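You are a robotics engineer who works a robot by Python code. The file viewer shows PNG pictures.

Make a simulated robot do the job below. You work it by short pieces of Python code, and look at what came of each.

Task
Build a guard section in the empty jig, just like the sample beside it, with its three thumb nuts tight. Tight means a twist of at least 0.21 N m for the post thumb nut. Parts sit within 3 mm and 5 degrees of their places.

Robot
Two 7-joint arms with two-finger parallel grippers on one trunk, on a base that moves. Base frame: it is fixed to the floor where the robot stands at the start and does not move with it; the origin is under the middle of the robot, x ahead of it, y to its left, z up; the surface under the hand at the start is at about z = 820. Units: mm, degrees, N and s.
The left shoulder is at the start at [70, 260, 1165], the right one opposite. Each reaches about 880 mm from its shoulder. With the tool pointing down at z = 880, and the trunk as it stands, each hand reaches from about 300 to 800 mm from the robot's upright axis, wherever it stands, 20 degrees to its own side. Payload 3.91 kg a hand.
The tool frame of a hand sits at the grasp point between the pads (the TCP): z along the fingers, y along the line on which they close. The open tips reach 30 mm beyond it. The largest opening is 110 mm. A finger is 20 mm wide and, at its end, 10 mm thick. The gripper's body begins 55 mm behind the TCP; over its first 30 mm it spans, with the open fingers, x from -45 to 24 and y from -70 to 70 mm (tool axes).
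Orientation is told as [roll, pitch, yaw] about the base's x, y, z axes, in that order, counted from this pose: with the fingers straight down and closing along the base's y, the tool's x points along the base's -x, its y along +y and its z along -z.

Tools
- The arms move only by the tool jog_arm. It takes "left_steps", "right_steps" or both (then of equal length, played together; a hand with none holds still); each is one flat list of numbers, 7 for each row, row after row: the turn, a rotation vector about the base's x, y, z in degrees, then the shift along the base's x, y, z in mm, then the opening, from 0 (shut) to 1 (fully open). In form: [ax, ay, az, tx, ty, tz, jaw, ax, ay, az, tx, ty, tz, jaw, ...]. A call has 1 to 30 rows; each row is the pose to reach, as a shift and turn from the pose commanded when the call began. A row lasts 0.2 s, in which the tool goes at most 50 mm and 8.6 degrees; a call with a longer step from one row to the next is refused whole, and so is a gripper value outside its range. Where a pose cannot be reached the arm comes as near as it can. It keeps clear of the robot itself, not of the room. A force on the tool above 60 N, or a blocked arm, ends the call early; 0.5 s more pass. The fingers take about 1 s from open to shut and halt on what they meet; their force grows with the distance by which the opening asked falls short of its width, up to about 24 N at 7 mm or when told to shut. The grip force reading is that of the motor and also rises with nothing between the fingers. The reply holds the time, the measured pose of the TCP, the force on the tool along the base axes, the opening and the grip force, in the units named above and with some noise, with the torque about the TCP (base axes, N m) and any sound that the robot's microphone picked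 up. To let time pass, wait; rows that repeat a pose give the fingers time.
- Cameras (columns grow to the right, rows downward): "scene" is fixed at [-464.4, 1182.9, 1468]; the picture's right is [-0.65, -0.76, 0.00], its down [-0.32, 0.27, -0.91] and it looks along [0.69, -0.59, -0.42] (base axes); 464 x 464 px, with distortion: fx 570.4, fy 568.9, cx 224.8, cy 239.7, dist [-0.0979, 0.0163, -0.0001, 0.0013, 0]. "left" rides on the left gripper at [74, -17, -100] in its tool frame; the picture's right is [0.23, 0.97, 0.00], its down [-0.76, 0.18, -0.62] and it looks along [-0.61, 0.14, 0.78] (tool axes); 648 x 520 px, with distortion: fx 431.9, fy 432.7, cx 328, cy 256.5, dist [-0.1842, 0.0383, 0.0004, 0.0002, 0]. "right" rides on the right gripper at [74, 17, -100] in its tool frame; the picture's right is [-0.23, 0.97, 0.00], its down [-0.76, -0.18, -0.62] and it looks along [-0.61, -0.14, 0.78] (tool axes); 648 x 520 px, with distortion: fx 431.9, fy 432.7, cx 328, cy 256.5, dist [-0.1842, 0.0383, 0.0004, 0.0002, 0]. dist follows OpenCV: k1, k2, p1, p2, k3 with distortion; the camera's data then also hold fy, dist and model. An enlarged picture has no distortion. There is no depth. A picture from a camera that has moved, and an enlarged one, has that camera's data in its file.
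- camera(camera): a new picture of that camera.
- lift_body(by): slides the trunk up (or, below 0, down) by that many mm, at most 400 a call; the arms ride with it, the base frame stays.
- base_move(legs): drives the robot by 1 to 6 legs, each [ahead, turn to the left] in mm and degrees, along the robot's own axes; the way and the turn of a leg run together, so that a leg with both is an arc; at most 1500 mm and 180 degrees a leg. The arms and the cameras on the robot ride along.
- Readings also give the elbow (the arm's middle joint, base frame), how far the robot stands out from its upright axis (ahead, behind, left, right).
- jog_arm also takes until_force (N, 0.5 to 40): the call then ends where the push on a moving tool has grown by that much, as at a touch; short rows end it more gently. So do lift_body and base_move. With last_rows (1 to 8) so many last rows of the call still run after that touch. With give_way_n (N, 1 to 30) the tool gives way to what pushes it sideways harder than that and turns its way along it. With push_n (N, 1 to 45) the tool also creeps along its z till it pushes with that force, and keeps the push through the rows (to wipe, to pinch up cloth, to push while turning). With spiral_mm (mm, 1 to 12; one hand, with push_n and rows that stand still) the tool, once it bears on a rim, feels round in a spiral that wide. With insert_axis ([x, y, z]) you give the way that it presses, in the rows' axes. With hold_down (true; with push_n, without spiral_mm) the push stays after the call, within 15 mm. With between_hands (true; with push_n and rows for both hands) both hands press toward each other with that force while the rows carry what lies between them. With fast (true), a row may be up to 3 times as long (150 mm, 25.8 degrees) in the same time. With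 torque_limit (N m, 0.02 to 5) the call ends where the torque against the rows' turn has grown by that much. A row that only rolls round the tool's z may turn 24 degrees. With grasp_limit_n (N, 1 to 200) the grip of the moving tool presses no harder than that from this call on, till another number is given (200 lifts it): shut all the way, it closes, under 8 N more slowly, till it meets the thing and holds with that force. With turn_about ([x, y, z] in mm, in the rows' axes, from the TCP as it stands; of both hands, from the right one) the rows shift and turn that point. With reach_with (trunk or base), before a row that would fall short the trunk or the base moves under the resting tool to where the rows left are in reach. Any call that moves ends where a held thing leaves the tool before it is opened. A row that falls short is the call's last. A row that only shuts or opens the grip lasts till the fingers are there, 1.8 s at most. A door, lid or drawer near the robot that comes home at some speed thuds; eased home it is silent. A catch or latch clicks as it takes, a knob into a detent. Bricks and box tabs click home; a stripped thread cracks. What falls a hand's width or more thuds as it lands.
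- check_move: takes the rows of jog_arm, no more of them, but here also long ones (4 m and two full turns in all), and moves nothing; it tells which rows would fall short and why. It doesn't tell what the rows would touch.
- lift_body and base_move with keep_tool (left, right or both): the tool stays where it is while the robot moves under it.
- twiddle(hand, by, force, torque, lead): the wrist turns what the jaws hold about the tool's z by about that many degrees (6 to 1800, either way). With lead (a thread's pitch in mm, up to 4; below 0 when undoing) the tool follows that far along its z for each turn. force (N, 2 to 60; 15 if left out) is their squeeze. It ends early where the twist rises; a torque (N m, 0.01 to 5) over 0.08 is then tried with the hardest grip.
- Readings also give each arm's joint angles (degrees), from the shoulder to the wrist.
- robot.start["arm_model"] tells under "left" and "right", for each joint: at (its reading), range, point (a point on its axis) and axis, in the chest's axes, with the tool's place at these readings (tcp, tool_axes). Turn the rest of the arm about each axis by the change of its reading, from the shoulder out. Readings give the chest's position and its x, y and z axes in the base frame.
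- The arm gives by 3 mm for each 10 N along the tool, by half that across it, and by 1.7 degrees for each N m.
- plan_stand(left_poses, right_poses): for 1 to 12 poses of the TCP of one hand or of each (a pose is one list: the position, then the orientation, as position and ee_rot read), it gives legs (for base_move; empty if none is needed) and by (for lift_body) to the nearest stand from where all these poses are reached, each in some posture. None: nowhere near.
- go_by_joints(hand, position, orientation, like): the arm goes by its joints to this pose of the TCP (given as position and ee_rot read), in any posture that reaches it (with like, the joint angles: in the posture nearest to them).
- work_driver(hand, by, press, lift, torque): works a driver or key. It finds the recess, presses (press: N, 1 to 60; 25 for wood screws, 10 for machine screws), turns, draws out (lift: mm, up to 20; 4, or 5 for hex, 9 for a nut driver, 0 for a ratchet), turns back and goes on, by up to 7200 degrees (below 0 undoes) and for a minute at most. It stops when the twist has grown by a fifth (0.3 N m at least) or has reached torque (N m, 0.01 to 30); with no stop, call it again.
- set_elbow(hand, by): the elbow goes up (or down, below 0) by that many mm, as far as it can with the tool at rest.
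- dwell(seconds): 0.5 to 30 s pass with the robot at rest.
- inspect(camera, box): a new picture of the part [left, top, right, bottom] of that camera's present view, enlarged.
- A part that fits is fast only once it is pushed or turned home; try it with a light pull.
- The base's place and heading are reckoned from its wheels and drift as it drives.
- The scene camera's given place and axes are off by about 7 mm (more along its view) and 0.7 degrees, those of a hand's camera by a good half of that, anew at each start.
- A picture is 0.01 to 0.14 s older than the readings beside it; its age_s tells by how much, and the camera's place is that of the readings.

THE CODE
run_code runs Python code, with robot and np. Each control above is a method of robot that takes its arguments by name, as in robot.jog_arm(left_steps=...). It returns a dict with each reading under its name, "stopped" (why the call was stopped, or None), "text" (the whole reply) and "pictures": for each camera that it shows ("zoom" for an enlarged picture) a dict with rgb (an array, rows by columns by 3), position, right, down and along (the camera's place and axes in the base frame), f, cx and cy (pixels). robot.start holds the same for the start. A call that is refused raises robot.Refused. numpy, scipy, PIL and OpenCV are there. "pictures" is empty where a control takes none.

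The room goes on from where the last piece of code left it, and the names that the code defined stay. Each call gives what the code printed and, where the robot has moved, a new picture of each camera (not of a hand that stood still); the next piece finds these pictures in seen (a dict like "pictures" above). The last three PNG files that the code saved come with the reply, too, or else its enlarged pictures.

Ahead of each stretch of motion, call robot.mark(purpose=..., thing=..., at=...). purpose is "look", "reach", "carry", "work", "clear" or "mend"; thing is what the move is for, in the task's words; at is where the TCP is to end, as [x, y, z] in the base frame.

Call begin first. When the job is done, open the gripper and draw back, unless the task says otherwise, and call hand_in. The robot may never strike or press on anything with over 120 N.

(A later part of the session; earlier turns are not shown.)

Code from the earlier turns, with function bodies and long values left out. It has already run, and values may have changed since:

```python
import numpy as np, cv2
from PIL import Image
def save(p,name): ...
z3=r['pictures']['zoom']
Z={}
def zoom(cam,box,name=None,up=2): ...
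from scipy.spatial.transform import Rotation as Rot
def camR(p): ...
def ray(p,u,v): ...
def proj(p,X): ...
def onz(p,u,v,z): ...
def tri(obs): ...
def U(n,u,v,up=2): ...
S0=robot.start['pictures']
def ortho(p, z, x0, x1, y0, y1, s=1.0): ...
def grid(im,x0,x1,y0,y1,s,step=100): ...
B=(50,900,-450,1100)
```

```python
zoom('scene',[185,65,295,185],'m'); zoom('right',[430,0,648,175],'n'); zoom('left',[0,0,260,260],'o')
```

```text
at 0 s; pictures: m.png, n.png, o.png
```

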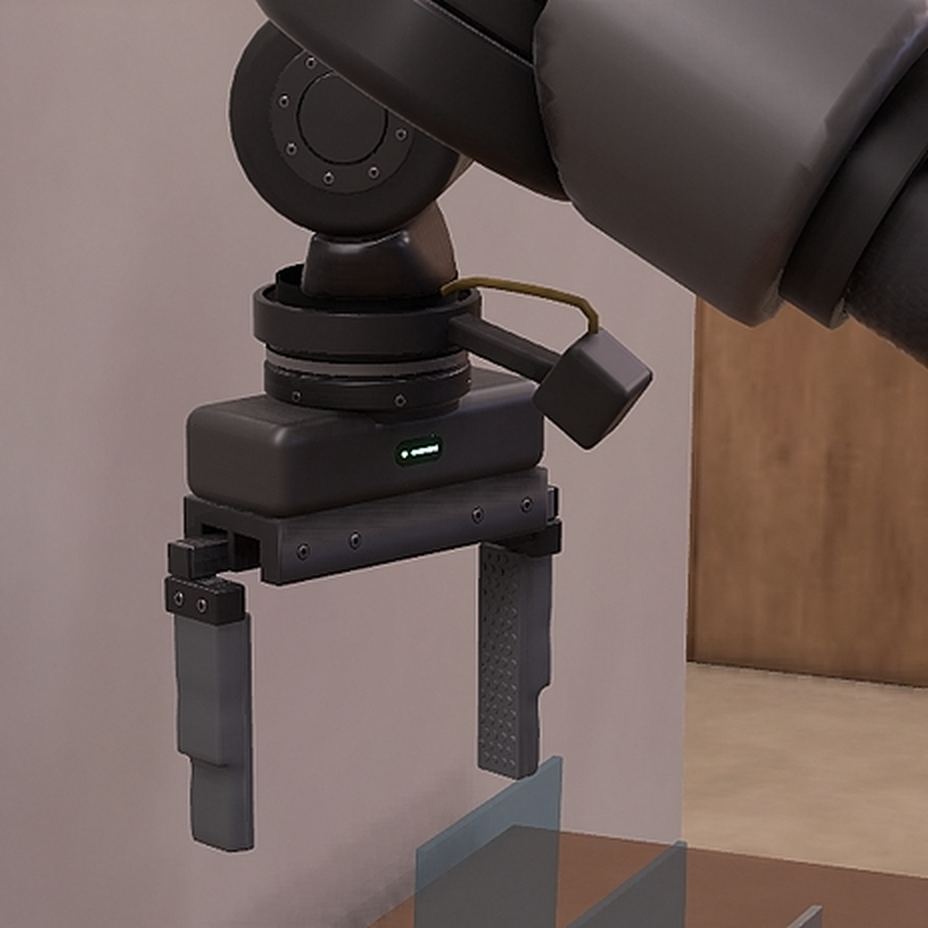

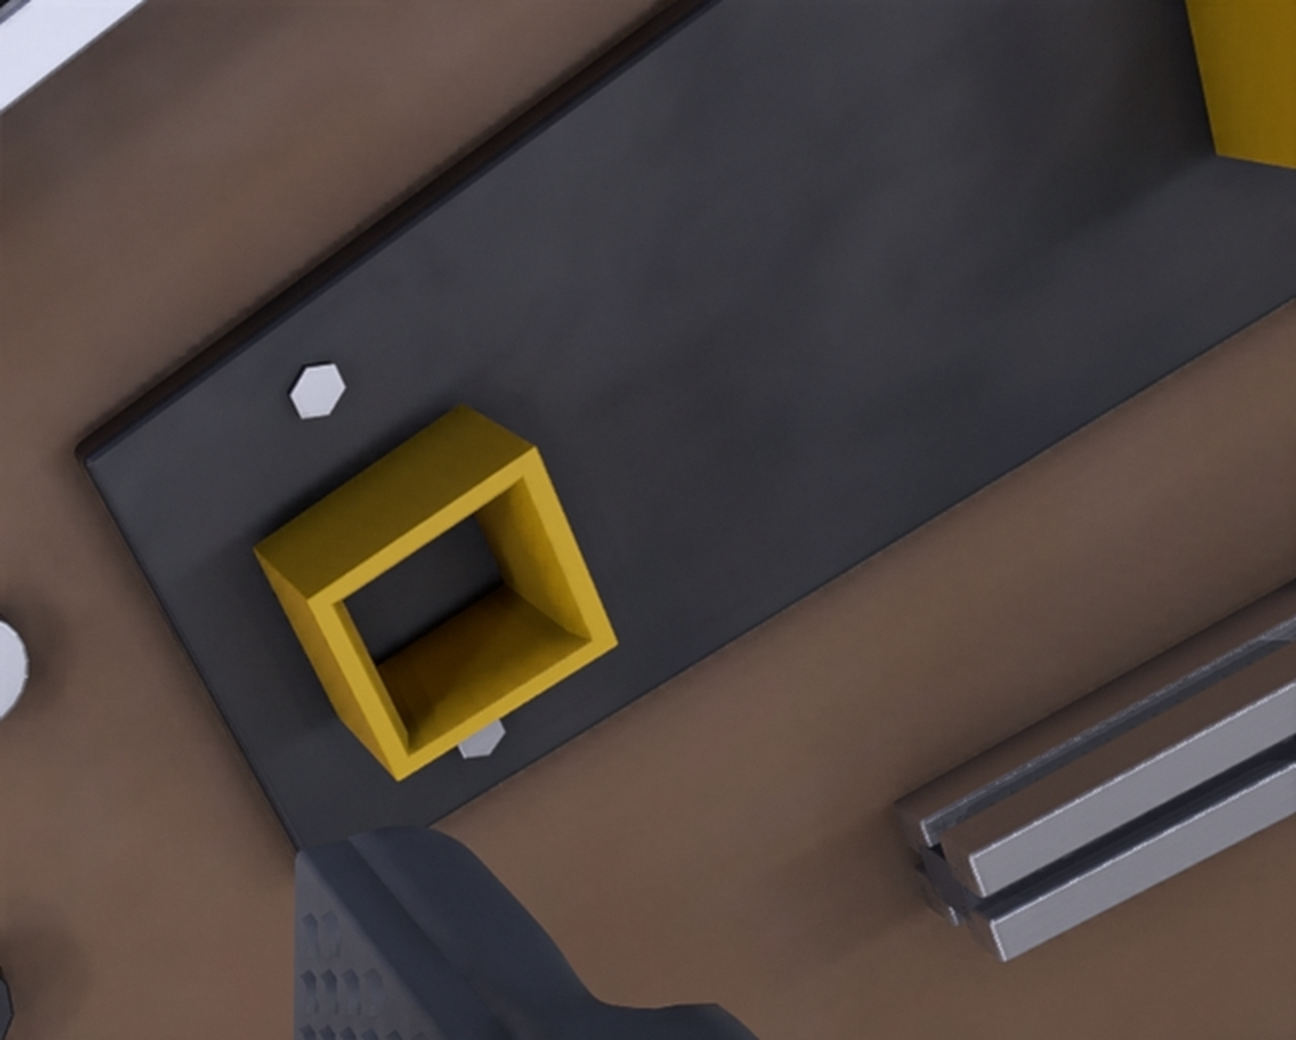

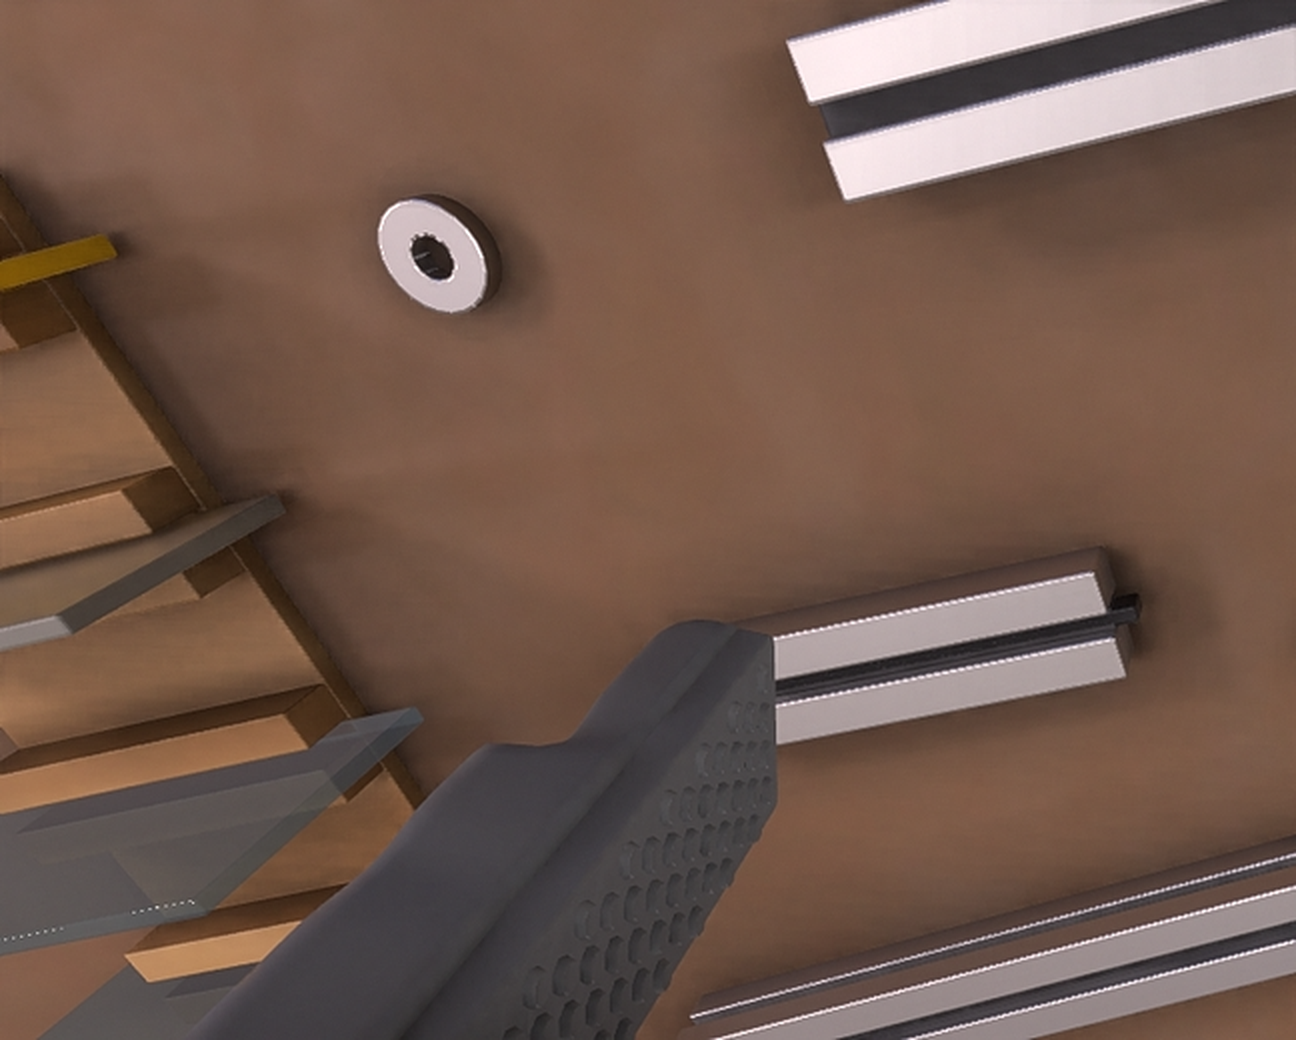

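```python
from scipy.optimize import least_squares
for k in 'abcdefjklm': Z[k]['cam']='scene'
for k in 'gho': Z[k]['cam']='left'
for k in 'in': Z[k]['cam']='right'
CAL={'scene':np.zeros(6),'left':np.zeros(6),'right':np.zeros(6)}
def fix(p,c=None):
    c=CAL[p['cam']] if c is None else c
    R=camR(p); u_,s_,vt=np.linalg.svd(R); R=u_@vt
    q=dict(p); q['position']=np.array(p['position'])+c[:3]@R
    R2=Rot.from_rotvec(np.radians(c[3:])).as_matrix().T@R
    q['right'],q['down'],q['along']=R2
    return q
OBS={}
def ob(name,*l):
    for n,u,v in l: OBS.setdefault(name,[]).append((n,)+U(n,u,v)[1:])
ob('wA',('h',1075,315),('j',323,458))
ob('wC',('o',432,257),('j',888,322),('e',490,711))
ob('wB',('i',1191,181),('k',365,330),('f',810,180))
ob('nB',('i',1172,478),('k',246,256),('f',669,92))
ob('P2fn',('o',788,41),('n',971,854),('j',842,384))
ob('P2ff',('o',847,199),('n',1003,960),('j',764,371))
ob('P3ff',('h',1224,674),('j',83,382)); ob('P3fn',('h',1195,572),('j',157,394))
ob('Rh_ln',('h',742,226),('j',497,381)); ob('Rh_lf',('h',782,357),('j',424,369))
ob('Rg_ln',('g',867,172),('j',158,730)); ob('Rg_lf',('g',835,321),('j',76,712)); ob('Rg_rn',('g',229,267),('j',371,562)); ob('Rg_rf',('g',230,408),('j',293,546))
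ob('Ri_ln',('i',655,196),('k',615,248)); ob('Ri_lf',('i',739,290),('k',541,238)); ob('Ri_rn',('i',296,510),('k',667,143)); ob('Ri_rf',('i',380,584),('k',601,136))
ob('Rj_ln',('i',864,744),('k',282,148)); ob('Rj_lf',('i',908,815),('k',220,136)); ob('Rj_rn',('i',499,906),('k',400,62)); ob('Rj_rf',('i',552,965),('k',341,52))
ob('SR_nl',('n',537,447),('f',706,172)); ob('SR_nr',('n',309,599),('f',743,128)); ob('SR_fr',('n',399,780),('f',618,109)); ob('SR_fl',('n',617,643),('f',580,153))
ob('bRn',('n',318,390),('f',776,254))
ob('grey_tl',('o',68,625),('e',450,379))
ob('Rk_rn',('g',283,885),('d',717,115)); ob('Rk_rf',('g',283,970),('d',632,99))
ob('sign_tr',('g',275,714),('j',133,422)); ob('sign_tl',('g',1031,572),('d',638,280))
GROUPS=[['wA','wB','wC'],['P2fn','P2ff','P3ff','P3fn'],[k for k in OBS if k[0]=='R'],[k for k in OBS if k[:2]=='SR'],['sign_tr','sign_tl']]
KNOWN={}
def BA(verbose=True,extra=None):
    names=[k for k in OBS if k not in KNOWN]; cams=['scene','left','right']
    X0=[tri([(fix(Z[n]),u,v) for n,u,v in OBS[k]])[0] if len(OBS[k])>1 else PT[k] for k in names]
    x0=np.concatenate([CAL[c] for c in cams]+X0)
    def res(x,rep=False):
        C={c:x[6*i:6*i+6] for i,c in enumerate(cams)}; P=dict(zip(names,x[18:].reshape(-1,3))); P.update(KNOWN)
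        F={}; r=[]
        for k in OBS:
            for n,u,v in OBS[k]:
                if n not in F: F[n]=fix(Z[n],C[Z[n]['cam']])
                e=proj(F[n],P[k])[0]-[u,v]
                d=np.linalg.norm(P[k]-F[n]['position']); e=e*d/F[n]['f']
                r+=list(e/(0.4))
                if rep and np.linalg.norm(e)>0.9: print('  res',k,n,e)
        for c in cams:
            s=(4,0.4) if c=='scene' else (2.3,0.25)
            r+=list(C[c][:3]/s[0])+list(C[c][3:]/s[1])
        for g in GROUPS:
            z=np.array([P[k][2] for k in g]); r+=list((z-z.mean())/0.2)
        if extra: r+=list(extra(P,C))
        return np.array(r) if not rep else (C,P)
    s=least_squares(res,x0,loss='soft_l1',f_scale=2)
    C,P=res(s.x,True); CAL.update(C)
    if verbose: print(C, s.cost)
    return P
PT=BA()
for k,v in PT.items(): print(k,v)
for a,b in [('Rg_ln','Rg_rn'),('Ri_ln','Ri_rn'),('Rj_ln','Rj_rn'),('Rg_ln','Rg_lf'),('Ri_ln','Ri_lf'),('P2fn','P2ff'),('SR_nl','SR_nr'),('SR_nl','SR_fl')]: print(a,b,np.linalg.norm(PT[a]-PT[b]))
```

```text
{'scene': array([ 4.09, -2.05, -0.63,  0.75,  0.03,  0.47]), 'left': array([ 1.32,  1.19, -1.42, -0.08, -0.4 ,  0.28]), 'right': array([-0.05, -0.78,  3.05, -0.16, -0.28, -0.32])} 26.278130696406514
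wA [639.45 325.94 823.43]
wC [594.95  92.57 823.49]
wB [455.71 -14.61 823.5 ]
nB [529.53 -27.2  829.32]
P2fn [530.94 180.44 844.82]
P2ff [557.4  192.35 844.76]
P3ff [709.09 378.37 844.74]
P3fn [683.91 364.3  844.66]
Rh_ln [631.11 253.48 834.48]
Rh_lf [657.66 265.42 834.41]
Rg_ln [499.61 500.16 834.54]
Rg_lf [526.46 511.43 834.42]
Rg_rn [545.59 379.72 834.58]
Rg_rf [572.81 390.86 834.49]
Ri_ln [ 427.04 -138.21  834.48]
Ri_lf [ 453.51 -124.52  834.46]
Ri_rn [ 484.73 -254.03  834.55]
Ri_rf [ 510.42 -240.89  834.47]
Rj_ln [ 592.65 -123.41  834.52]
Rj_lf [ 621.5  -115.73  834.41]
Rj_rn [ 629.01 -248.93  834.58]
Rj_rf [ 657.   -240.6   834.49]
SR_nl [424.26  79.5  863.14]
SR_nr [441.38  41.45 863.02]
SR_fr [479.68  58.89 862.95]
SR_fl [462.17  96.75 863.03]
bRn [415.46  52.37 829.97]
grey_tl [662.    47.05 905.07]
Rk_rn [689.57 452.46 834.62]
Rk_rf [716.58 463.95 834.53]
sign_tr [626.02 415.76 869.01]
sign_tl [558.43 561.56 869.11]
Rg_ln Rg_rn 128.92167330080926
Ri_ln Ri_rn 129.39409470589558
Rj_ln Rj_rn 130.683891656971
Rg_ln Rg_lf 29.128008391410336
Ri_ln Ri_lf 29.80523048786398
P2fn P2ff 29.021572186587946
SR_nl SR_nr 41.71930984713032
SR_nl SR_fl 41.64775577280511
at 0 s; pictures: none, as the robot has not moved
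```

```python
def Q(n,u,v,z):
    p,a,b=U(n,u,v); return onz(fix(p),a,b,z)
def Qp(n,u,v,P0,N):
    p,a,b=U(n,u,v); o,d=ray(fix(p),a,b); return o+d*np.dot(P0-o,N)/np.dot(d,N)
so={}
so['R']=np.mean([PT[k] for k in PT if k[:2]=='SR'],0)
so['M']=np.mean([Q('f',*c,863) for c in [(553,379),(597,322),(462,299),(414,356)]],0)
so['L']=np.mean([Q('f',*c,863) for c in [(367,627),(421,556),(274,529),(217,597)]],0)
print(so, np.linalg.norm(so['R']-so['M']), np.linalg.norm(so['L']-so['M']))
d=so['L']-so['R']; TH=np.arctan2(-d[0],d[1]); print('angle',np.degrees(TH))
eu=np.array([np.cos(TH),np.sin(TH),0]); ev=np.array([-np.sin(TH),np.cos(TH),0]); ez=np.array([0,0,1.])
def uv(P): return np.array([np.dot(P,eu),np.dot(P,ev),P[2]])
print({k:uv(v) for k,v in so.items()})
# sample
for n,c in [('b',(329,627)),('b',(459,527)),('b',(179,582)),('d',(163,752)),('d',(282,665)),('d',(571,428)),('d',(666,357))]: print('sock',uv(Q(n,*c,863)))
s0=Q('b',329,627,863); s1=Q('d',666,357,863)
dd=(s0-s1)/np.linalg.norm(s0-s1); N=np.array([dd[1],-dd[0],0]); P0=s0+N*6
for nm,n,c in [('post top L','a',(173,420)),('toprail tl','a',(292,357)),('toprail bl','a',(306,452)),('midrail tl','a',(375,882)),('midrail tr','a',(796,604)),('midrail br','a',(806,685)),('bot tl','b',(409,458)),('bot tr','b',(767,180)),('R mid tl','d',(212,349)),('R mid tr','d',(541,117)),('R mid br','d',(546,191)),('R bot tr','d',(556,345)),('R top tr','c',(587,243)),('post top R','c',(660,201))]:
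    print(nm,uv(Qp(n,*c,P0,N)))
P1=s0+N*21
for nm,n,c in [('nut top c','a',(140,217)),('nut top c','c',(110,302)),('nut top c','c',(562,85))]: print(nm,uv(Qp(n,*c,P1,N)))
Pm=s0+N*8
for nm,n,c in [('strip t','a',(147,388)),('strip b','a',(151,426)),('strip tR','c',(672,163))]: print(nm,uv(Qp(n,*c,Pm,N)))
print('jig plate', [uv(Q('f',*c,826)) for c in [(72,722),(465,808),(850,226),(528,172)]])
print('post2 stud-end', Q('j',534,701,844.8),Q('j',444,686,844.8))
print('post1', Q('k',511,578,844.8),Q('k',423,563,844.8),Q('k',681,309,844.8),Q('k',606,296,844.8))
print('post3 stud-end',Q('h',208,831,844.8),Q('h',272,913,844.8), Q('h',153,861,829.8))
print('rail l',[Q('l',*c,834.5) for c in [(106,325),(222,248),(766,501),(650,588)]])
print('rail h', Q('j',642,254,834.5),Q('j',571,243,834.5))
print('rail k', Q('g',778,818,834.5),Q('g',759,908,834.5))
print('nut k',Q('k',432,799,829.3))
z3['cam']='scene'; Z['z3']=z3
for c in [(173,160),(257,210),(359,272)]: print('hole',onz(fix(z3),*c,822.5))
print('nut z3',onz(fix(z3),322,312,829.3))
```

```text
{'R': array([451.87,  69.15, 863.04]), 'M': array([383.18, 216.98, 863.  ]), 'L': array([315.27, 363.57, 863.  ])} 163.0136719880411 161.55574638886472
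angle 24.890482064311012
{'R': array([ 439.01, -127.46,  863.04]), 'M': array([438.91,  35.55, 863.  ]), 'L': array([439.01, 197.11, 863.  ])}
sock [722.63 660.5  863.  ]
sock [721.52 619.7  863.  ]
sock [764.27 661.35 863.  ]
sock [723.37 498.88 863.  ]
sock [721.21 458.26 863.  ]
sock [722.49 338.09 863.  ]
sock [720.99 297.11 863.  ]
post top L [ 728.61  654.17 1085.47]
toprail tl [ 728.47  624.05 1085.43]
toprail bl [ 728.47  624.37 1066.24]
midrail tl [728.47 624.46 974.65]
midrail tr [727.89 494.9  974.31]
midrail br [727.89 494.81 954.73]
bot tl [728.47 624.3  882.42]
bot tr [727.89 495.43 883.11]
R mid tl [727.74 462.23 943.28]
R mid tr [727.16 333.5  943.68]
R mid br [727.16 333.89 924.27]
R bot tr [727.16 334.88 883.21]
R top tr [ 727.16  333.37 1085.94]
post top R [ 727.02  303.26 1086.71]
nut top c [ 743.54  639.77 1116.82]
nut top c [ 742.81  478.23 1116.92]
nut top c [ 742.08  316.88 1116.67]
strip t [ 730.62  656.92 1092.55]
strip b [ 730.62  657.5  1085.33]
strip tR [ 728.98  294.32 1092.98]
jig plate [array([494.06, 235.95, 826.  ]), array([384.12, 235.43, 826.  ]), array([ 384.44, -167.51,  826.  ]), array([ 494.79, -167.7 ,  826.  ])]
post2 stud-end [424.08 414.62 844.8 ] [449.38 428.87 844.8 ]
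post1 [257.59 152.   844.8 ] [284.36 165.48 844.8 ] [357.47 -84.25 844.8 ] [384.67 -73.   844.8 ]
post3 stud-end [812.74 141.28 844.8 ] [838.13 156.04 844.8 ] [840.99 120.23 829.8 ]
rail l [array([368.69, 755.08, 834.5 ]), array([375.91, 726.8 , 834.5 ]), array([249.53, 696.3 , 834.5 ]), array([242.86, 724.93, 834.5 ])]
rail h [685.51 134.77 834.5 ] [711.81 147.72 834.5 ]
rail k [640.26 572.53 834.5 ] [667.23 584.39 834.5 ]
nut k [197.33 267.76 829.3 ]
hole [413.73 508.33 822.5 ]
hole [253.81 505.23 822.5 ]
hole [ 91.65 503.83 822.5 ]
nut z3 [ 65.98 588.9  829.3 ]
at 0 s; pictures: none, as the robot has not moved
```

```python
p=zoom('scene',[300,90,464,464],'p'); p['cam']='scene'
im=np.array(Image.open('p.png')); F=fix(p)
def line(im,F,A,B,col=(0,255,0),up=2):
    a,b=(proj(F,np.array([A,B]))+.5)*up-.5; cv2.line(im,tuple(np.round(a).astype(int)),tuple(np.round(b).astype(int)),col,1,cv2.LINE_AA)
line(im,F,[0,0,0],[0,0,1300])
for z in (0,200,300,815,900,1000,1165):
    line(im,F,[0,0,z],[200,0,z],(255,0,0)); line(im,F,[100,-100,z],[100,100,z],(0,128,255))
Image.fromarray(im).save('p.png')
print([uv(Q('k',*c,815)) for c in [(850,298),(580,927)]])
```

```text
[array([ 237.78, -337.55,  815.  ]), array([237.28, 192.59, 815.  ])]
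at 0 s; pictures: p.png
```

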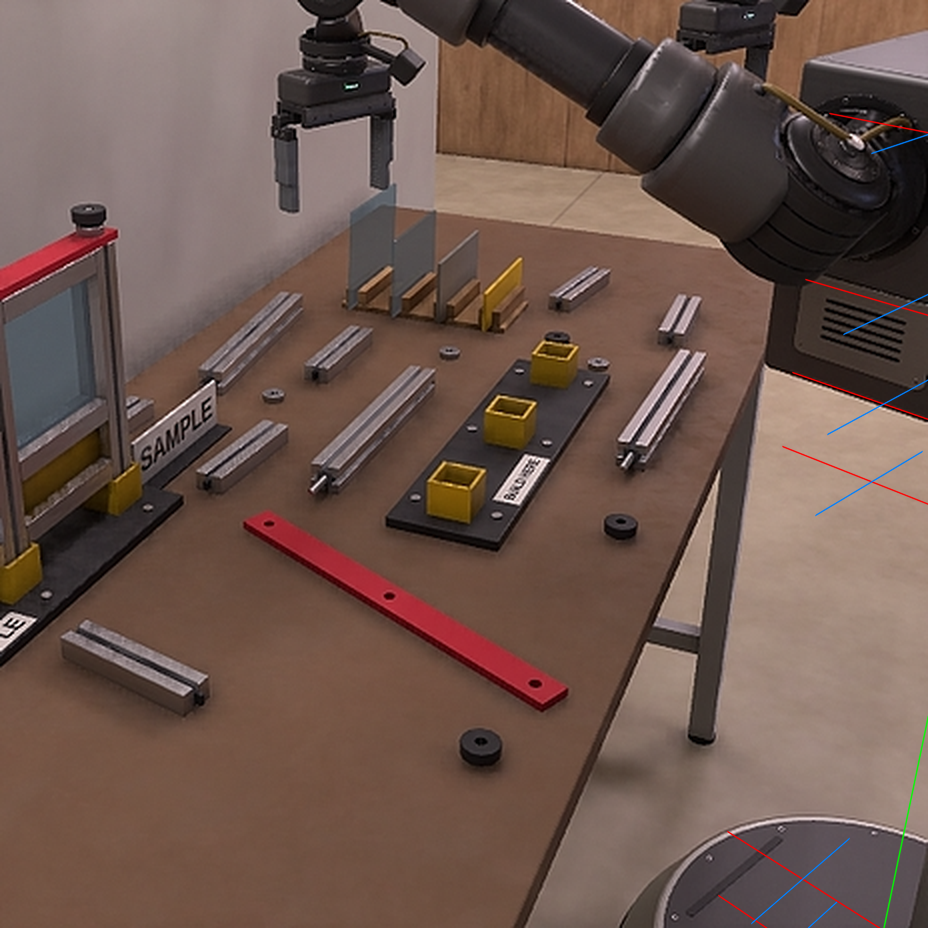

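```python
for i in range(4):
    r=robot.camera(camera='left'); p=r['pictures']['left']
    print(r.keys() if i==0 else '', p['position'],np.array2string(np.array(p['along']),precision=4), r.get('left_position'), r.get('clock'))
print(r['text'])
r=robot.check_move(left_steps=[0,0,-65,0,0,-200,0.5])
print(r)
r=robot.plan_stand(left_poses=[[678,518,850,0,0,-65]],right_poses=[[790,30,950,0,0,-65],[761,260,850,0,0,-65]])
print(r)
```

```text
dict_keys(['stopped', 'text', 'taken', 'pictures']) [ 484.8  280.2 1191.5] [ 0.6073  0.1432 -0.7815] None None
 [ 484.8  280.2 1191.5] [ 0.6073  0.1432 -0.7815] None None
 [ 484.8  280.2 1191.5] [ 0.6073  0.1432 -0.7815] None None
 [ 484.8  280.2 1191.5] [ 0.6073  0.1432 -0.7815] None None
taken
{'stopped': None, 'text': 'every row is in reach', 'every row is in reach': '', 'pictures': {}}
{'stopped': None, 'text': 'legs: [[0.0, 56.3], [270.4, 0.0], [0.0, -41.3]]\nby: 0.0', 'legs': [[0.0, 56.3], [270.4, 0.0], [0.0, -41.3]], 'by': 0.0, 'pictures': {}}
at 0 s; pictures: scene
```

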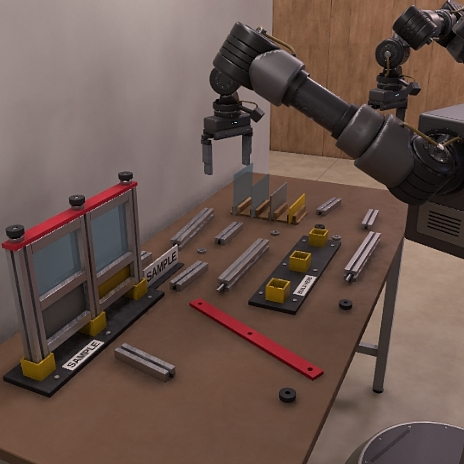

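```python
AM=robot.start['arm_model']
R0=np.diag([-1.,1,-1])
def RM(yaw,pitch=0,roll=0): return Rot.from_euler('xyz',[roll,pitch,yaw],degrees=True).as_matrix()@R0
def rpy(R): return Rot.from_matrix(R@R0).as_euler('xyz',degrees=True)
def rodr(a,t):
    K=np.array([[0,-a[2],a[1]],[a[2],0,-a[0]],[-a[1],a[0],0]]); return np.eye(3)+np.sin(t)*K+(1-np.cos(t))*K@K
for h in AM:
    m=AM[h]; m['A']=np.array(m['axis']); m['A']/=np.linalg.norm(m['A'],axis=1)[:,None]; m['P']=np.array(m['point']); m['lo'],m['hi']=np.array(m['range']).T
    m['R']=Rot.from_matrix(np.array(m['tool_axes']).T).as_matrix()
def fk(h,q,full=False):
    m=AM[h]; R=np.eye(3); t=np.zeros(3); ax=[];pt=[]
    for i in range(7):
        a=m['A'][i]; p=m['P'][i]; ax.append(R@a); pt.append(R@p+t)
        Ri=rodr(a,np.radians(q[i]-m['at'][i])); t=t+R@(p-Ri@p); R=R@Ri
    P=R@np.array(m['tcp'])+t; RR=R@m['R']
    return (P,RR,np.array(ax),np.array(pt)) if full else (P,RR)
def ik(h,P,R,q0,it=60,cen=0.0):
    m=AM[h]; q=np.array(q0,float)
    for k in range(it):
        p,r,ax,pt=fk(h,q,True)
        e=np.concatenate([P-p,200*Rot.from_matrix(R@r.T).as_rotvec()])
        if np.linalg.norm(e)<0.3 and (cen==0 or k>6): break
        J=np.vstack([np.cross(ax,p-pt).T,200*ax.T])
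        free=np.ones(7,bool)
        for _ in range(3):
            Jf=J*free; Jp=Jf.T@np.linalg.inv(Jf@Jf.T+25*np.eye(6)); dq=Jp@e
            if cen and k<6:
                s=(q-(m['lo']+m['hi'])/2)/((m['hi']-m['lo'])/2); g=-cen*s**7*free
                dq=dq+(np.eye(7)-Jp@Jf)@g
            dq=np.degrees(dq); dq*=min(1,15/max(abs(dq).max(),1e-9))
            blk=((q+dq<m['lo'])&(q<=m['lo']+1e-6))|((q+dq>m['hi'])&(q>=m['hi']-1e-6))
            if not (blk&free).any(): break
            free&=~blk
        q=np.clip(q+dq,m['lo'],m['hi'])
    return q,np.linalg.norm(e)
def tochest(st,P,R):
    x,y,hd,z=st; Rz=rodr([0,0,1],np.radians(hd)); return Rz.T@(np.array(P,float)-[x,y,z]),Rz.T@R
def W(u,v,z): return u*eu+v*ev+z*ez
rng=np.random.default_rng(0)
def best(h,st,P,R,n=8):
    m=AM[h]; Pc,Rc=tochest(st,P,R); out=[]
    for i in range(n):
        q0=np.array(m['at'])+rng.normal(size=7)*[20,15,30,20,40,30,120]*(i>0); q0=np.clip(q0,m['lo'],m['hi'])
        q,e=ik(h,Pc,Rc,q0,cen=0.2)
        for _ in range(3):
            if e<1: q,e=ik(h,Pc,Rc,q,cen=0.3)
        out.append((e if e>1 else 0,-np.minimum(q-m['lo'],m['hi']-q).min(),q))
    out.sort(key=lambda t:t[:2]); return out[0]
import time; t=time.time()
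T=np.degrees(TH)
tests=[('left','Rk',[678,518,848],RM(T-90)),('right','tall',[790,30,975],RM(T-90)),('right','P3',[761,260,848],RM(-60)),('left','P3',[761,260,848],RM(-60)),
 ('left','nk',[197,268,848],RM(T-90)),('left','nz',[66,589,848],RM(T-90)),('left','topL',W(439,197,1140),RM(T-90)),('right','topR',W(439,-127,1140),RM(T-90)),('right','glass',W(439,-46,1250),RM(T-90)),('right','glassL',W(439,116,1220),RM(T-90)),('right','Ri',[469,-189,848],RM(T-90))]
for st in [(0,0,0,1165),(0,0,T,1165),tuple(W(70,0,0)[:2])+(T,1165),tuple(W(120,0,0)[:2])+(T,1165),tuple(W(120,0,0)[:2])+(T,1265)]:
    print(np.array(st))
    for h,n,P,R in tests:
        e,mg,q=best(h,st,P,R,4); print('   ',h,n,round(e,1),round(-mg),q.round())
print(time.time()-t)
```

```text
[   0    0    0 1165]
    left Rk 17.1 0 [  84.   19. -147.    8.  -62.   57.   33.]
    right tall 113.8 0 [ 101.  -19. -147.   24.  -33.   66. -119.]
    right P3 166.3 0 [  79.  -23.  -83.   25.  -50.  -14. -172.]
    left P3 41.4 0 [  95.    5. -147.   36.  -41.   46.   84.]
    left nk 81.2 0 [ 103.   30. -147.  144.  -43.  -14.  119.]
    left nz 0 14 [  62.  128. -102.  130.  -53.   -7.   22.]
    left topL 0 0 [ 161.   56. -122.  139.  -84.   46.   99.]
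    right topR 0 12 [ 137.  -11. -111.   84.  -63.   49. -106.]
    right glass 0 0 [ 157.  -23. -130.   69.  -19.   78.  -80.]
    right glassL 81.0 0 [ 153.  -23. -105.   73.  -38.   64.  -77.]
    right Ri 0 18 [  99.   26. -116.  113.  -66.   -0. -120.]
[   0.      0.     24.89 1165.  ]
    left Rk 118.5 0 [  90.   -4. -147.   20.  -33.   58.   66.]
    right tall 27.4 0 [ 107.    8. -147.   40.  -57.   54. -139.]
    right P3 110.6 0 [  91.  -11. -147.   25.  -33.   58. -110.]
    left P3 151.0 0 [  86.  -23. -147.    8.  -30.   68.   95.]
    left nk 5.4 0 [ 116.   -3. -147.  144.  -30.  -20.  121.]
    left nz 0 4 [  95.   87. -108.  126.  -80.   -7.   39.]
    left topL 0 14 [ 141.   27. -116.  116.  -70.   40.   86.]
    right topR 0 17 [ 139.   18. -112.  112.  -67.   41.  -86.]
    right glass 0 16 [ 152.    2. -116.   90.  -68.   61.  -95.]
    right glassL 0 2 [ 149.  -21. -119.   68.  -58.   70.  -84.]
    right Ri 0 8 [ 100.   61. -118.  136.  -73.  -10. -108.]
[  63.5    29.46   24.89 1165.  ]
    left Rk 57.4 0 [  91.   -5. -147.   25.  -46.   53.   56.]
    right tall 0 13 [ 111.   19. -131.   59.  -71.   34. -140.]
    right P3 44.5 0 [  92.  -13. -147.   27.  -49.   52. -122.]
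    left P3 65.8 0 [  91.  -23. -147.   26.  -38.   44.   83.]
    left nk 45.6 0 [ 114.  -14. -147.  144.  -27.  -17.  129.]
    left nz 0 7 [ 69.  97. -86. 136. -77. -10.  38.]
    left topL 0 13 [ 143.   32. -107.  131.  -69.   42.  100.]
    right topR 0 18 [ 140.   22. -102.  126.  -65.   41.  -71.]
    right glass 0 17 [ 153.    8. -104.  104.  -67.   59.  -80.]
    right glassL 0 7 [ 150.  -16. -105.   82.  -62.   62.  -74.]
    right Ri 16.0 0 [ 116.   59. -147.  144.  -57.  -15. -107.]
[ 108.85   50.51   24.89 1165.  ]
    left Rk 7.4 0 [  95.   -3. -147.   37.  -49.   46.   56.]
    right tall 0 13 [ 114.   27. -125.   79.  -71.   25. -131.]
    right P3 0 5 [  93.  -13. -142.   31.  -59.   44. -129.]
    left P3 41.6 0 [  95.  -23. -147.   35.  -37.   44.   88.]
    left nk 70.2 0 [ 112.  -23. -147.  144.  -24.  -17.  136.]
    left nz 0 3 [ 55. 105. -81. 141. -67. -13.  34.]
    left topL 0 4 [144.  34. -99. 140. -66.  45. 112.]
    right topR 0 9 [140.  23. -94. 135. -64.  43. -59.]
    right glass 0 17 [153.  11. -95. 112. -67.  59. -69.]
    right glassL 0 10 [151. -13. -96.  90. -62.  59. -65.]
    right Ri 44.5 0 [ 114.   67. -147.  144.  -59.  -13. -114.]
[ 108.85   50.51   24.89 1265.  ]
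    left Rk 21.5 0 [  80.   -6. -147.   20.  -48.   45.   51.]
    right tall 0 16 [ 101.   28. -120.   76.  -68.   15. -132.]
    right P3 13.5 0 [  76.  -18. -147.   11.  -56.   48. -134.]
    left P3 54.1 0 [  82.  -23. -147.   28.  -36.   36.   84.]
    left nk 16.1 0 [  81.  -16. -147.  144.  -56.  -45.  149.]
    left nz 0 15 [  61.   96. -108.  129.  -48.  -25.   23.]
    left topL 11.5 0 [ 156.   12. -147.  144.  -24.   21.  109.]
    right topR 0 1 [ 133.   18. -106.  143.  -56.   23.  -53.]
    right glass 0 19 [140.  11. -92. 125. -62.  43. -55.]
    right glassL 0 9 [139. -14. -95. 101. -59.  42. -55.]
    right Ri 0 2 [  67.   67. -112.  142.  -68.  -39. -111.]
9.65232253074646
at 0 s; pictures: none, as the robot has not moved
```

```python
from scipy.spatial.transform import Slerp
def interp(wps,ds=30,da=6):
    out=[]
    for (P0,Ra),(P1,Rb) in zip(wps[:-1],wps[1:]):
        rv=Rot.from_matrix(Rb@Ra.T).as_rotvec(); n=int(max(np.linalg.norm(np.array(P1)-P0)/ds,np.degrees(np.linalg.norm(rv))/da))+1
        for i in range(1,n+1): out.append((np.array(P0)+(np.array(P1)-P0)*i/n,Rot.from_rotvec(rv*i/n).as_matrix()@Ra))
    return out
def track(h,st,wps,q0,show=False):
    q=np.array(q0,float); m=AM[h]; worst=0; out=[]
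    for k in range(len(wps)-1):
        for P,R in interp(wps[k:k+2]):
            q,e=ik(h,*tochest(st,P,R),q,it=25,cen=0.05); worst=max(worst,e)
        out.append((round(e,1),q.round()))
        if show: print('     ',k,out[-1], 'elbow',fk(h,q,True)[3][3].round())
    return worst,q,out
def cur(h,st,q):
    p,r=fk(h,q); Rz=rodr([0,0,1],np.radians(st[2])); return Rz@p+[st[0],st[1],st[3]],Rz@r
A1=(0,0,T,1165)
P1c=np.array([321,40,848.]); P2c=np.array([490,304,848.]); P3c=np.array([761,260,848.])
res=[]
for nm,C,ydir,sock in [('P1',P1c,23.0-90,W(439,35,956)),('P2',P2c,29-90,W(439,197,956))]:
  for h in ['left','right']:
    if nm=='P2' and h=='right': continue
    for opt in 'AB':
      for a in ([15,40] if opt=='A' else [0,30]):
        for fin in [0,-90,-180]:
            y0=ydir-180 if opt=='A' else ydir; sg=1 if opt=='A' else -1
            yf=(T-270 if opt=='A' else T-90)+fin
            s=cur(h,A1,AM[h]['at'])
            w=[s,((s[0]+C+[0,0,150])/2,RM((T+y0)/2,sg*a/2)),(C+[0,0,80],RM(y0,sg*a)),(C,RM(y0,sg*a)),(C+[0,0,100],RM(y0,sg*a)),((C+sock)/2+[0,0,140],RM((y0+yf)/2,sg*(a-45))),(sock+[0,0,70],RM(yf,sg*(a-90))),(sock,RM(yf,sg*(a-90)))]
            e,q,o=track(h,A1,w,AM[h]['at']); print(nm,h,opt,a,fin,round(e,1),o[2],o[-1])
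```

```text
P1 left A 15 0 123.8 (np.float64(0.0), array([  97.,  -13., -110.,  116.,  -55.,  -12.,  -57.])) (np.float64(123.8), array([ 119.,  -23., -129.,   98.,  -84.,   35.,  -82.]))
P1 left A 15 -90 78.9 (np.float64(0.0), array([  97.,  -13., -110.,  116.,  -55.,  -12.,  -57.])) (np.float64(78.9), array([ 121.,  -23., -130.,  134.,  -84.,  -41., -108.]))
P1 left A 15 -180 119.4 (np.float64(0.0), array([  97.,  -13., -110.,  116.,  -55.,  -12.,  -57.])) (np.float64(119.4), array([ 112.,  -23., -147.,  144.,  -84., -109., -137.]))
P1 left A 40 0 48.0 (np.float64(0.0), array([  78.,    7., -103.,  124.,  -42.,  -30.,  -82.])) (np.float64(48.0), array([ 118.,  -23., -125.,   93.,  -84.,   35.,  -83.]))
P1 left A 40 -90 5.4 (np.float64(0.0), array([  78.,    7., -103.,  124.,  -42.,  -30.,  -82.])) (np.float64(5.4), array([ 120.,  -23., -123.,  135.,  -84.,  -30., -109.]))
P1 left A 40 -180 147.1 (np.float64(0.0), array([  78.,    7., -103.,  124.,  -42.,  -30.,  -82.])) (np.float64(124.5), array([ 110.,  -23., -147.,  144.,  -84.,  -98., -147.]))
P1 left B 0 0 172.1 (np.float64(0.0), array([ 101.,  -23., -111.,  107.,  -63.,    3.,  126.])) (np.float64(172.1), array([ 120.,  -23., -128.,  106.,  -84.,   31.,  106.]))
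P1 left B 0 -90 122.8 (np.float64(0.0), array([ 101.,  -23., -111.,  107.,  -63.,    3.,  126.])) (np.float64(122.8), array([ 121.,  -23., -134.,  133.,  -84.,  -48.,   71.]))
P1 left B 0 -180 23.9 (np.float64(0.0), array([ 101.,  -23., -111.,  107.,  -63.,    3.,  126.])) (np.float64(0.0), array([  66.,   45.,  -99.,  115.,    7.,   20., -118.]))
P1 left B 30 0 78.2 (np.float64(0.0), array([  87.,   -1., -107.,  122.,  -48.,  -25.,  111.])) (np.float64(78.2), array([ 118.,  -23., -127.,   95.,  -84.,   35.,   97.]))
P1 left B 30 -90 34.7 (np.float64(0.0), array([  87.,   -1., -107.,  122.,  -48.,  -25.,  111.])) (np.float64(34.7), array([ 121.,  -23., -126.,  135.,  -84.,  -35.,   72.]))
P1 left B 30 -180 0.0 (np.float64(0.0), array([  87.,   -1., -107.,  122.,  -48.,  -25.,  111.])) (np.float64(0.0), array([  81.,   42.,  -94.,  122.,  -26.,    3., -104.]))
P1 right A 15 0 0.0 (np.float64(0.0), array([ 105.,   -9., -121.,  131.,  -65.,    1.,  136.])) (np.float64(0.0), array([ 71.,  34., -92., 117., -12.,   2.,  68.]))
P1 right A 15 -90 90.0 (np.float64(0.0), array([ 105.,   -9., -121.,  131.,  -65.,    1.,  136.])) (np.float64(40.8), array([  81.,    4., -116.,  126.,    8., -115.,  109.]))
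P1 right A 15 -180 337.9 (np.float64(0.0), array([ 105.,   -9., -121.,  131.,  -65.,    1.,  136.])) (np.float64(337.9), array([ 114.,  -23., -138.,   58.,  -84.,   40.,  172.]))
P1 right A 40 0 19.7 (np.float64(0.0), array([ 100.,  -23., -123.,  115.,  -82.,   21.,  131.])) (np.float64(0.0), array([ 90.,  26., -98., 118., -32.,  -4.,  88.]))
P1 right A 40 -90 123.7 (np.float64(0.0), array([ 100.,  -23., -123.,  115.,  -82.,   21.,  131.])) (np.float64(111.2), array([ 73.,  10., -81., 123., -84., -63., 172.]))
P1 right A 40 -180 298.9 (np.float64(0.0), array([ 100.,  -23., -123.,  115.,  -82.,   21.,  131.])) (np.float64(298.9), array([ 111.,  -23., -147.,   49.,  -84.,   65.,  172.]))
P1 right B 0 0 0.0 (np.float64(0.0), array([ 101.,    3., -118.,  138.,  -63.,  -12.,  -49.])) (np.float64(0.0), array([  60.,   35.,  -90.,  113.,   -0.,   12., -120.]))
P1 right B 0 -90 125.2 (np.float64(0.0), array([ 101.,    3., -118.,  138.,  -63.,  -12.,  -49.])) (np.float64(125.2), array([ 117.,  -23., -127.,  124.,  -84.,  -50.,   59.]))
P1 right B 0 -180 206.1 (np.float64(0.0), array([ 101.,    3., -118.,  138.,  -63.,  -12.,  -49.])) (np.float64(206.1), array([ 119.,  -23., -121.,  101.,  -84.,   31.,  106.]))
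P1 right B 30 0 0.0 (np.float64(0.0), array([ 105.,  -19., -124.,  122.,  -71.,   15.,  -45.])) (np.float64(0.0), array([  82.,   31.,  -96.,  119.,  -24.,   -3., -100.]))
P1 right B 30 -90 43.2 (np.float64(0.0), array([ 105.,  -19., -124.,  122.,  -71.,   15.,  -45.])) (np.float64(43.2), array([ 118.,  -23., -118.,  124.,  -84.,  -32.,   60.]))
P1 right B 30 -180 112.8 (np.float64(0.0), array([ 105.,  -19., -124.,  122.,  -71.,   15.,  -45.])) (np.float64(112.8), array([ 117.,  -23., -120.,   91.,  -84.,   34.,   98.]))
P2 left A 15 0 47.7 (np.float64(0.0), array([  96.,   14., -115.,   85.,  -52.,   12., -102.])) (np.float64(47.7), array([ 116.,  -23., -146.,  107.,  -84.,   32.,  -82.]))
P2 left A 15 -90 87.2 (np.float64(0.0), array([  96.,   14., -115.,   85.,  -52.,   12., -102.])) (np.float64(87.2), array([ 121.,  -23., -147.,  144.,  -84.,  -42.,  -92.]))
P2 left A 15 -180 196.5 (np.float64(0.0), array([  96.,   14., -115.,   85.,  -52.,   12., -102.])) (np.float64(176.8), array([  98.,    6., -147.,  144.,  -84., -115., -159.]))
P2 left A 40 0 0.0 (np.float64(0.0), array([  86.,   28., -108.,   90.,  -34.,   13., -111.])) (np.float64(0.0), array([ 120.,  -16., -139.,  109.,  -79.,   29.,  -80.]))
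P2 left A 40 -90 42.2 (np.float64(0.0), array([  86.,   28., -108.,   90.,  -34.,   13., -111.])) (np.float64(36.3), array([ 125.,   -6., -147.,  144.,  -60.,  -48., -128.]))
P2 left A 40 -180 258.7 (np.float64(0.0), array([  86.,   28., -108.,   90.,  -34.,   13., -111.])) (np.float64(178.9), array([  97.,    5., -147.,  144.,  -84., -104., -172.]))
P2 left B 0 0 94.4 (np.float64(0.0), array([ 100.,    2., -122.,   78.,  -61.,   16.,   81.])) (np.float64(94.4), array([ 116.,  -23., -147.,  111.,  -84.,   31.,  101.]))
P2 left B 0 -90 129.2 (np.float64(0.0), array([ 100.,    2., -122.,   78.,  -61.,   16.,   81.])) (np.float64(129.2), array([ 123.,  -23., -147.,  144.,  -84.,  -42.,   89.]))
P2 left B 0 -180 0.3 (np.float64(0.0), array([ 100.,    2., -122.,   78.,  -61.,   16.,   81.])) (np.float64(0.0), array([  73.,   64., -109.,  111.,   11.,   43., -116.]))
P2 left B 30 0 1.6 (np.float64(0.0), array([  90.,   23., -109.,   89.,  -42.,   11.,   72.])) (np.float64(1.6), array([ 116.,  -23., -144.,  105.,  -84.,   33.,   97.]))
P2 left B 30 -90 60.5 (np.float64(0.0), array([  90.,   23., -109.,   89.,  -42.,   11.,   72.])) (np.float64(52.9), array([ 117.,  -15., -147.,  144.,  -84.,  -49.,   80.]))
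P2 left B 30 -180 0.0 (np.float64(0.0), array([  90.,   23., -109.,   89.,  -42.,   11.,   72.])) (np.float64(0.0), array([  87.,   64., -101.,  120.,  -27.,   25., -117.]))
at 0 s; pictures: none, as the robot has not moved
```

```python
print('far edge',[uv(Q('h',*c,815)) for c in [(330,1020),(800,935),(1290,871)]],[uv(Q('g',*c,815)) for c in [(630,1000),(1290,898)]],[uv(Q('j',*c,815)) for c in [(2,322),(455,3)]])
print('Rk',[uv(x) for x in [PT['Rk_rn'],PT['Rk_rf'],Q('g',778,818,834.5),Q('g',759,908,834.5)]])
print('P3',[uv(x) for x in [PT['P3fn'],PT['P3ff'],Q('h',208,831,844.8),Q('h',272,913,844.8)]])
print('sign',uv(PT['sign_tr']),uv(PT['sign_tl']))
# panels: left lower corner on rack base z~821
for nm,b,t,tr in [('yellow',(622,640),(626,495),(761,361)),('grey',(446,610),(450,379),(596,254)),('gs',(272,584),(275,295),(432,176)),('gt',(105,557),(115,184),(283,72))]:
    B_=Q('e',*b,821.5); Tt=Qp('e',*t,B_,ev); Tr=Q('e',*tr,Tt[2]); print(nm,uv(B_),uv(Tt),uv(Tr))
print(uv(PT['grey_tl']))
p=zoom('scene',[190,140,300,250],'q'); p['cam']='scene'
p=zoom('left',[380,170,648,300],'r'); p['cam']='left'
```

```text
far edge [array([ 892.56, -237.  ,  815.  ]), array([888.62, -88.55, 815.  ]), array([893.82,  52.66, 815.  ])] [array([894.81, 226.53, 815.  ]), array([895.76, 410.54, 815.  ])] [array([892.98, -49.76, 815.  ]), array([ 893.65, -454.39,  815.  ])]
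Rk [array([815.96, 120.21, 834.62]), array([845.29, 119.26, 834.53]), array([821.76, 249.88, 834.5 ]), array([851.22, 249.28, 834.5 ])]
P3 [array([773.71,  42.61, 844.66]), array([802.47,  44.78, 844.74]), array([ 796.71, -213.91,  844.8 ]), array([ 825.95, -211.21,  844.8 ])]
sign [742.86 113.66 869.01] [742.91 274.37 869.11]
yellow [ 561.33 -243.75  821.5 ] [ 562.01 -243.75  871.56] [ 561.51 -385.08  871.56]
grey [ 622.6 -245.2  821.5] [ 623.36 -245.2   901.7 ] [ 622.46 -386.    901.7 ]
gs [ 683.7  -243.62  821.5 ] [ 683.9  -243.62  922.54] [ 682.83 -384.85  922.54]
gt [ 744.6  -243.79  821.5 ] [ 740.83 -243.79  952.99] [ 739.54 -386.04  952.99]
[ 620.31 -235.95  905.07]
at 0 s; pictures: q.png, r.png
```

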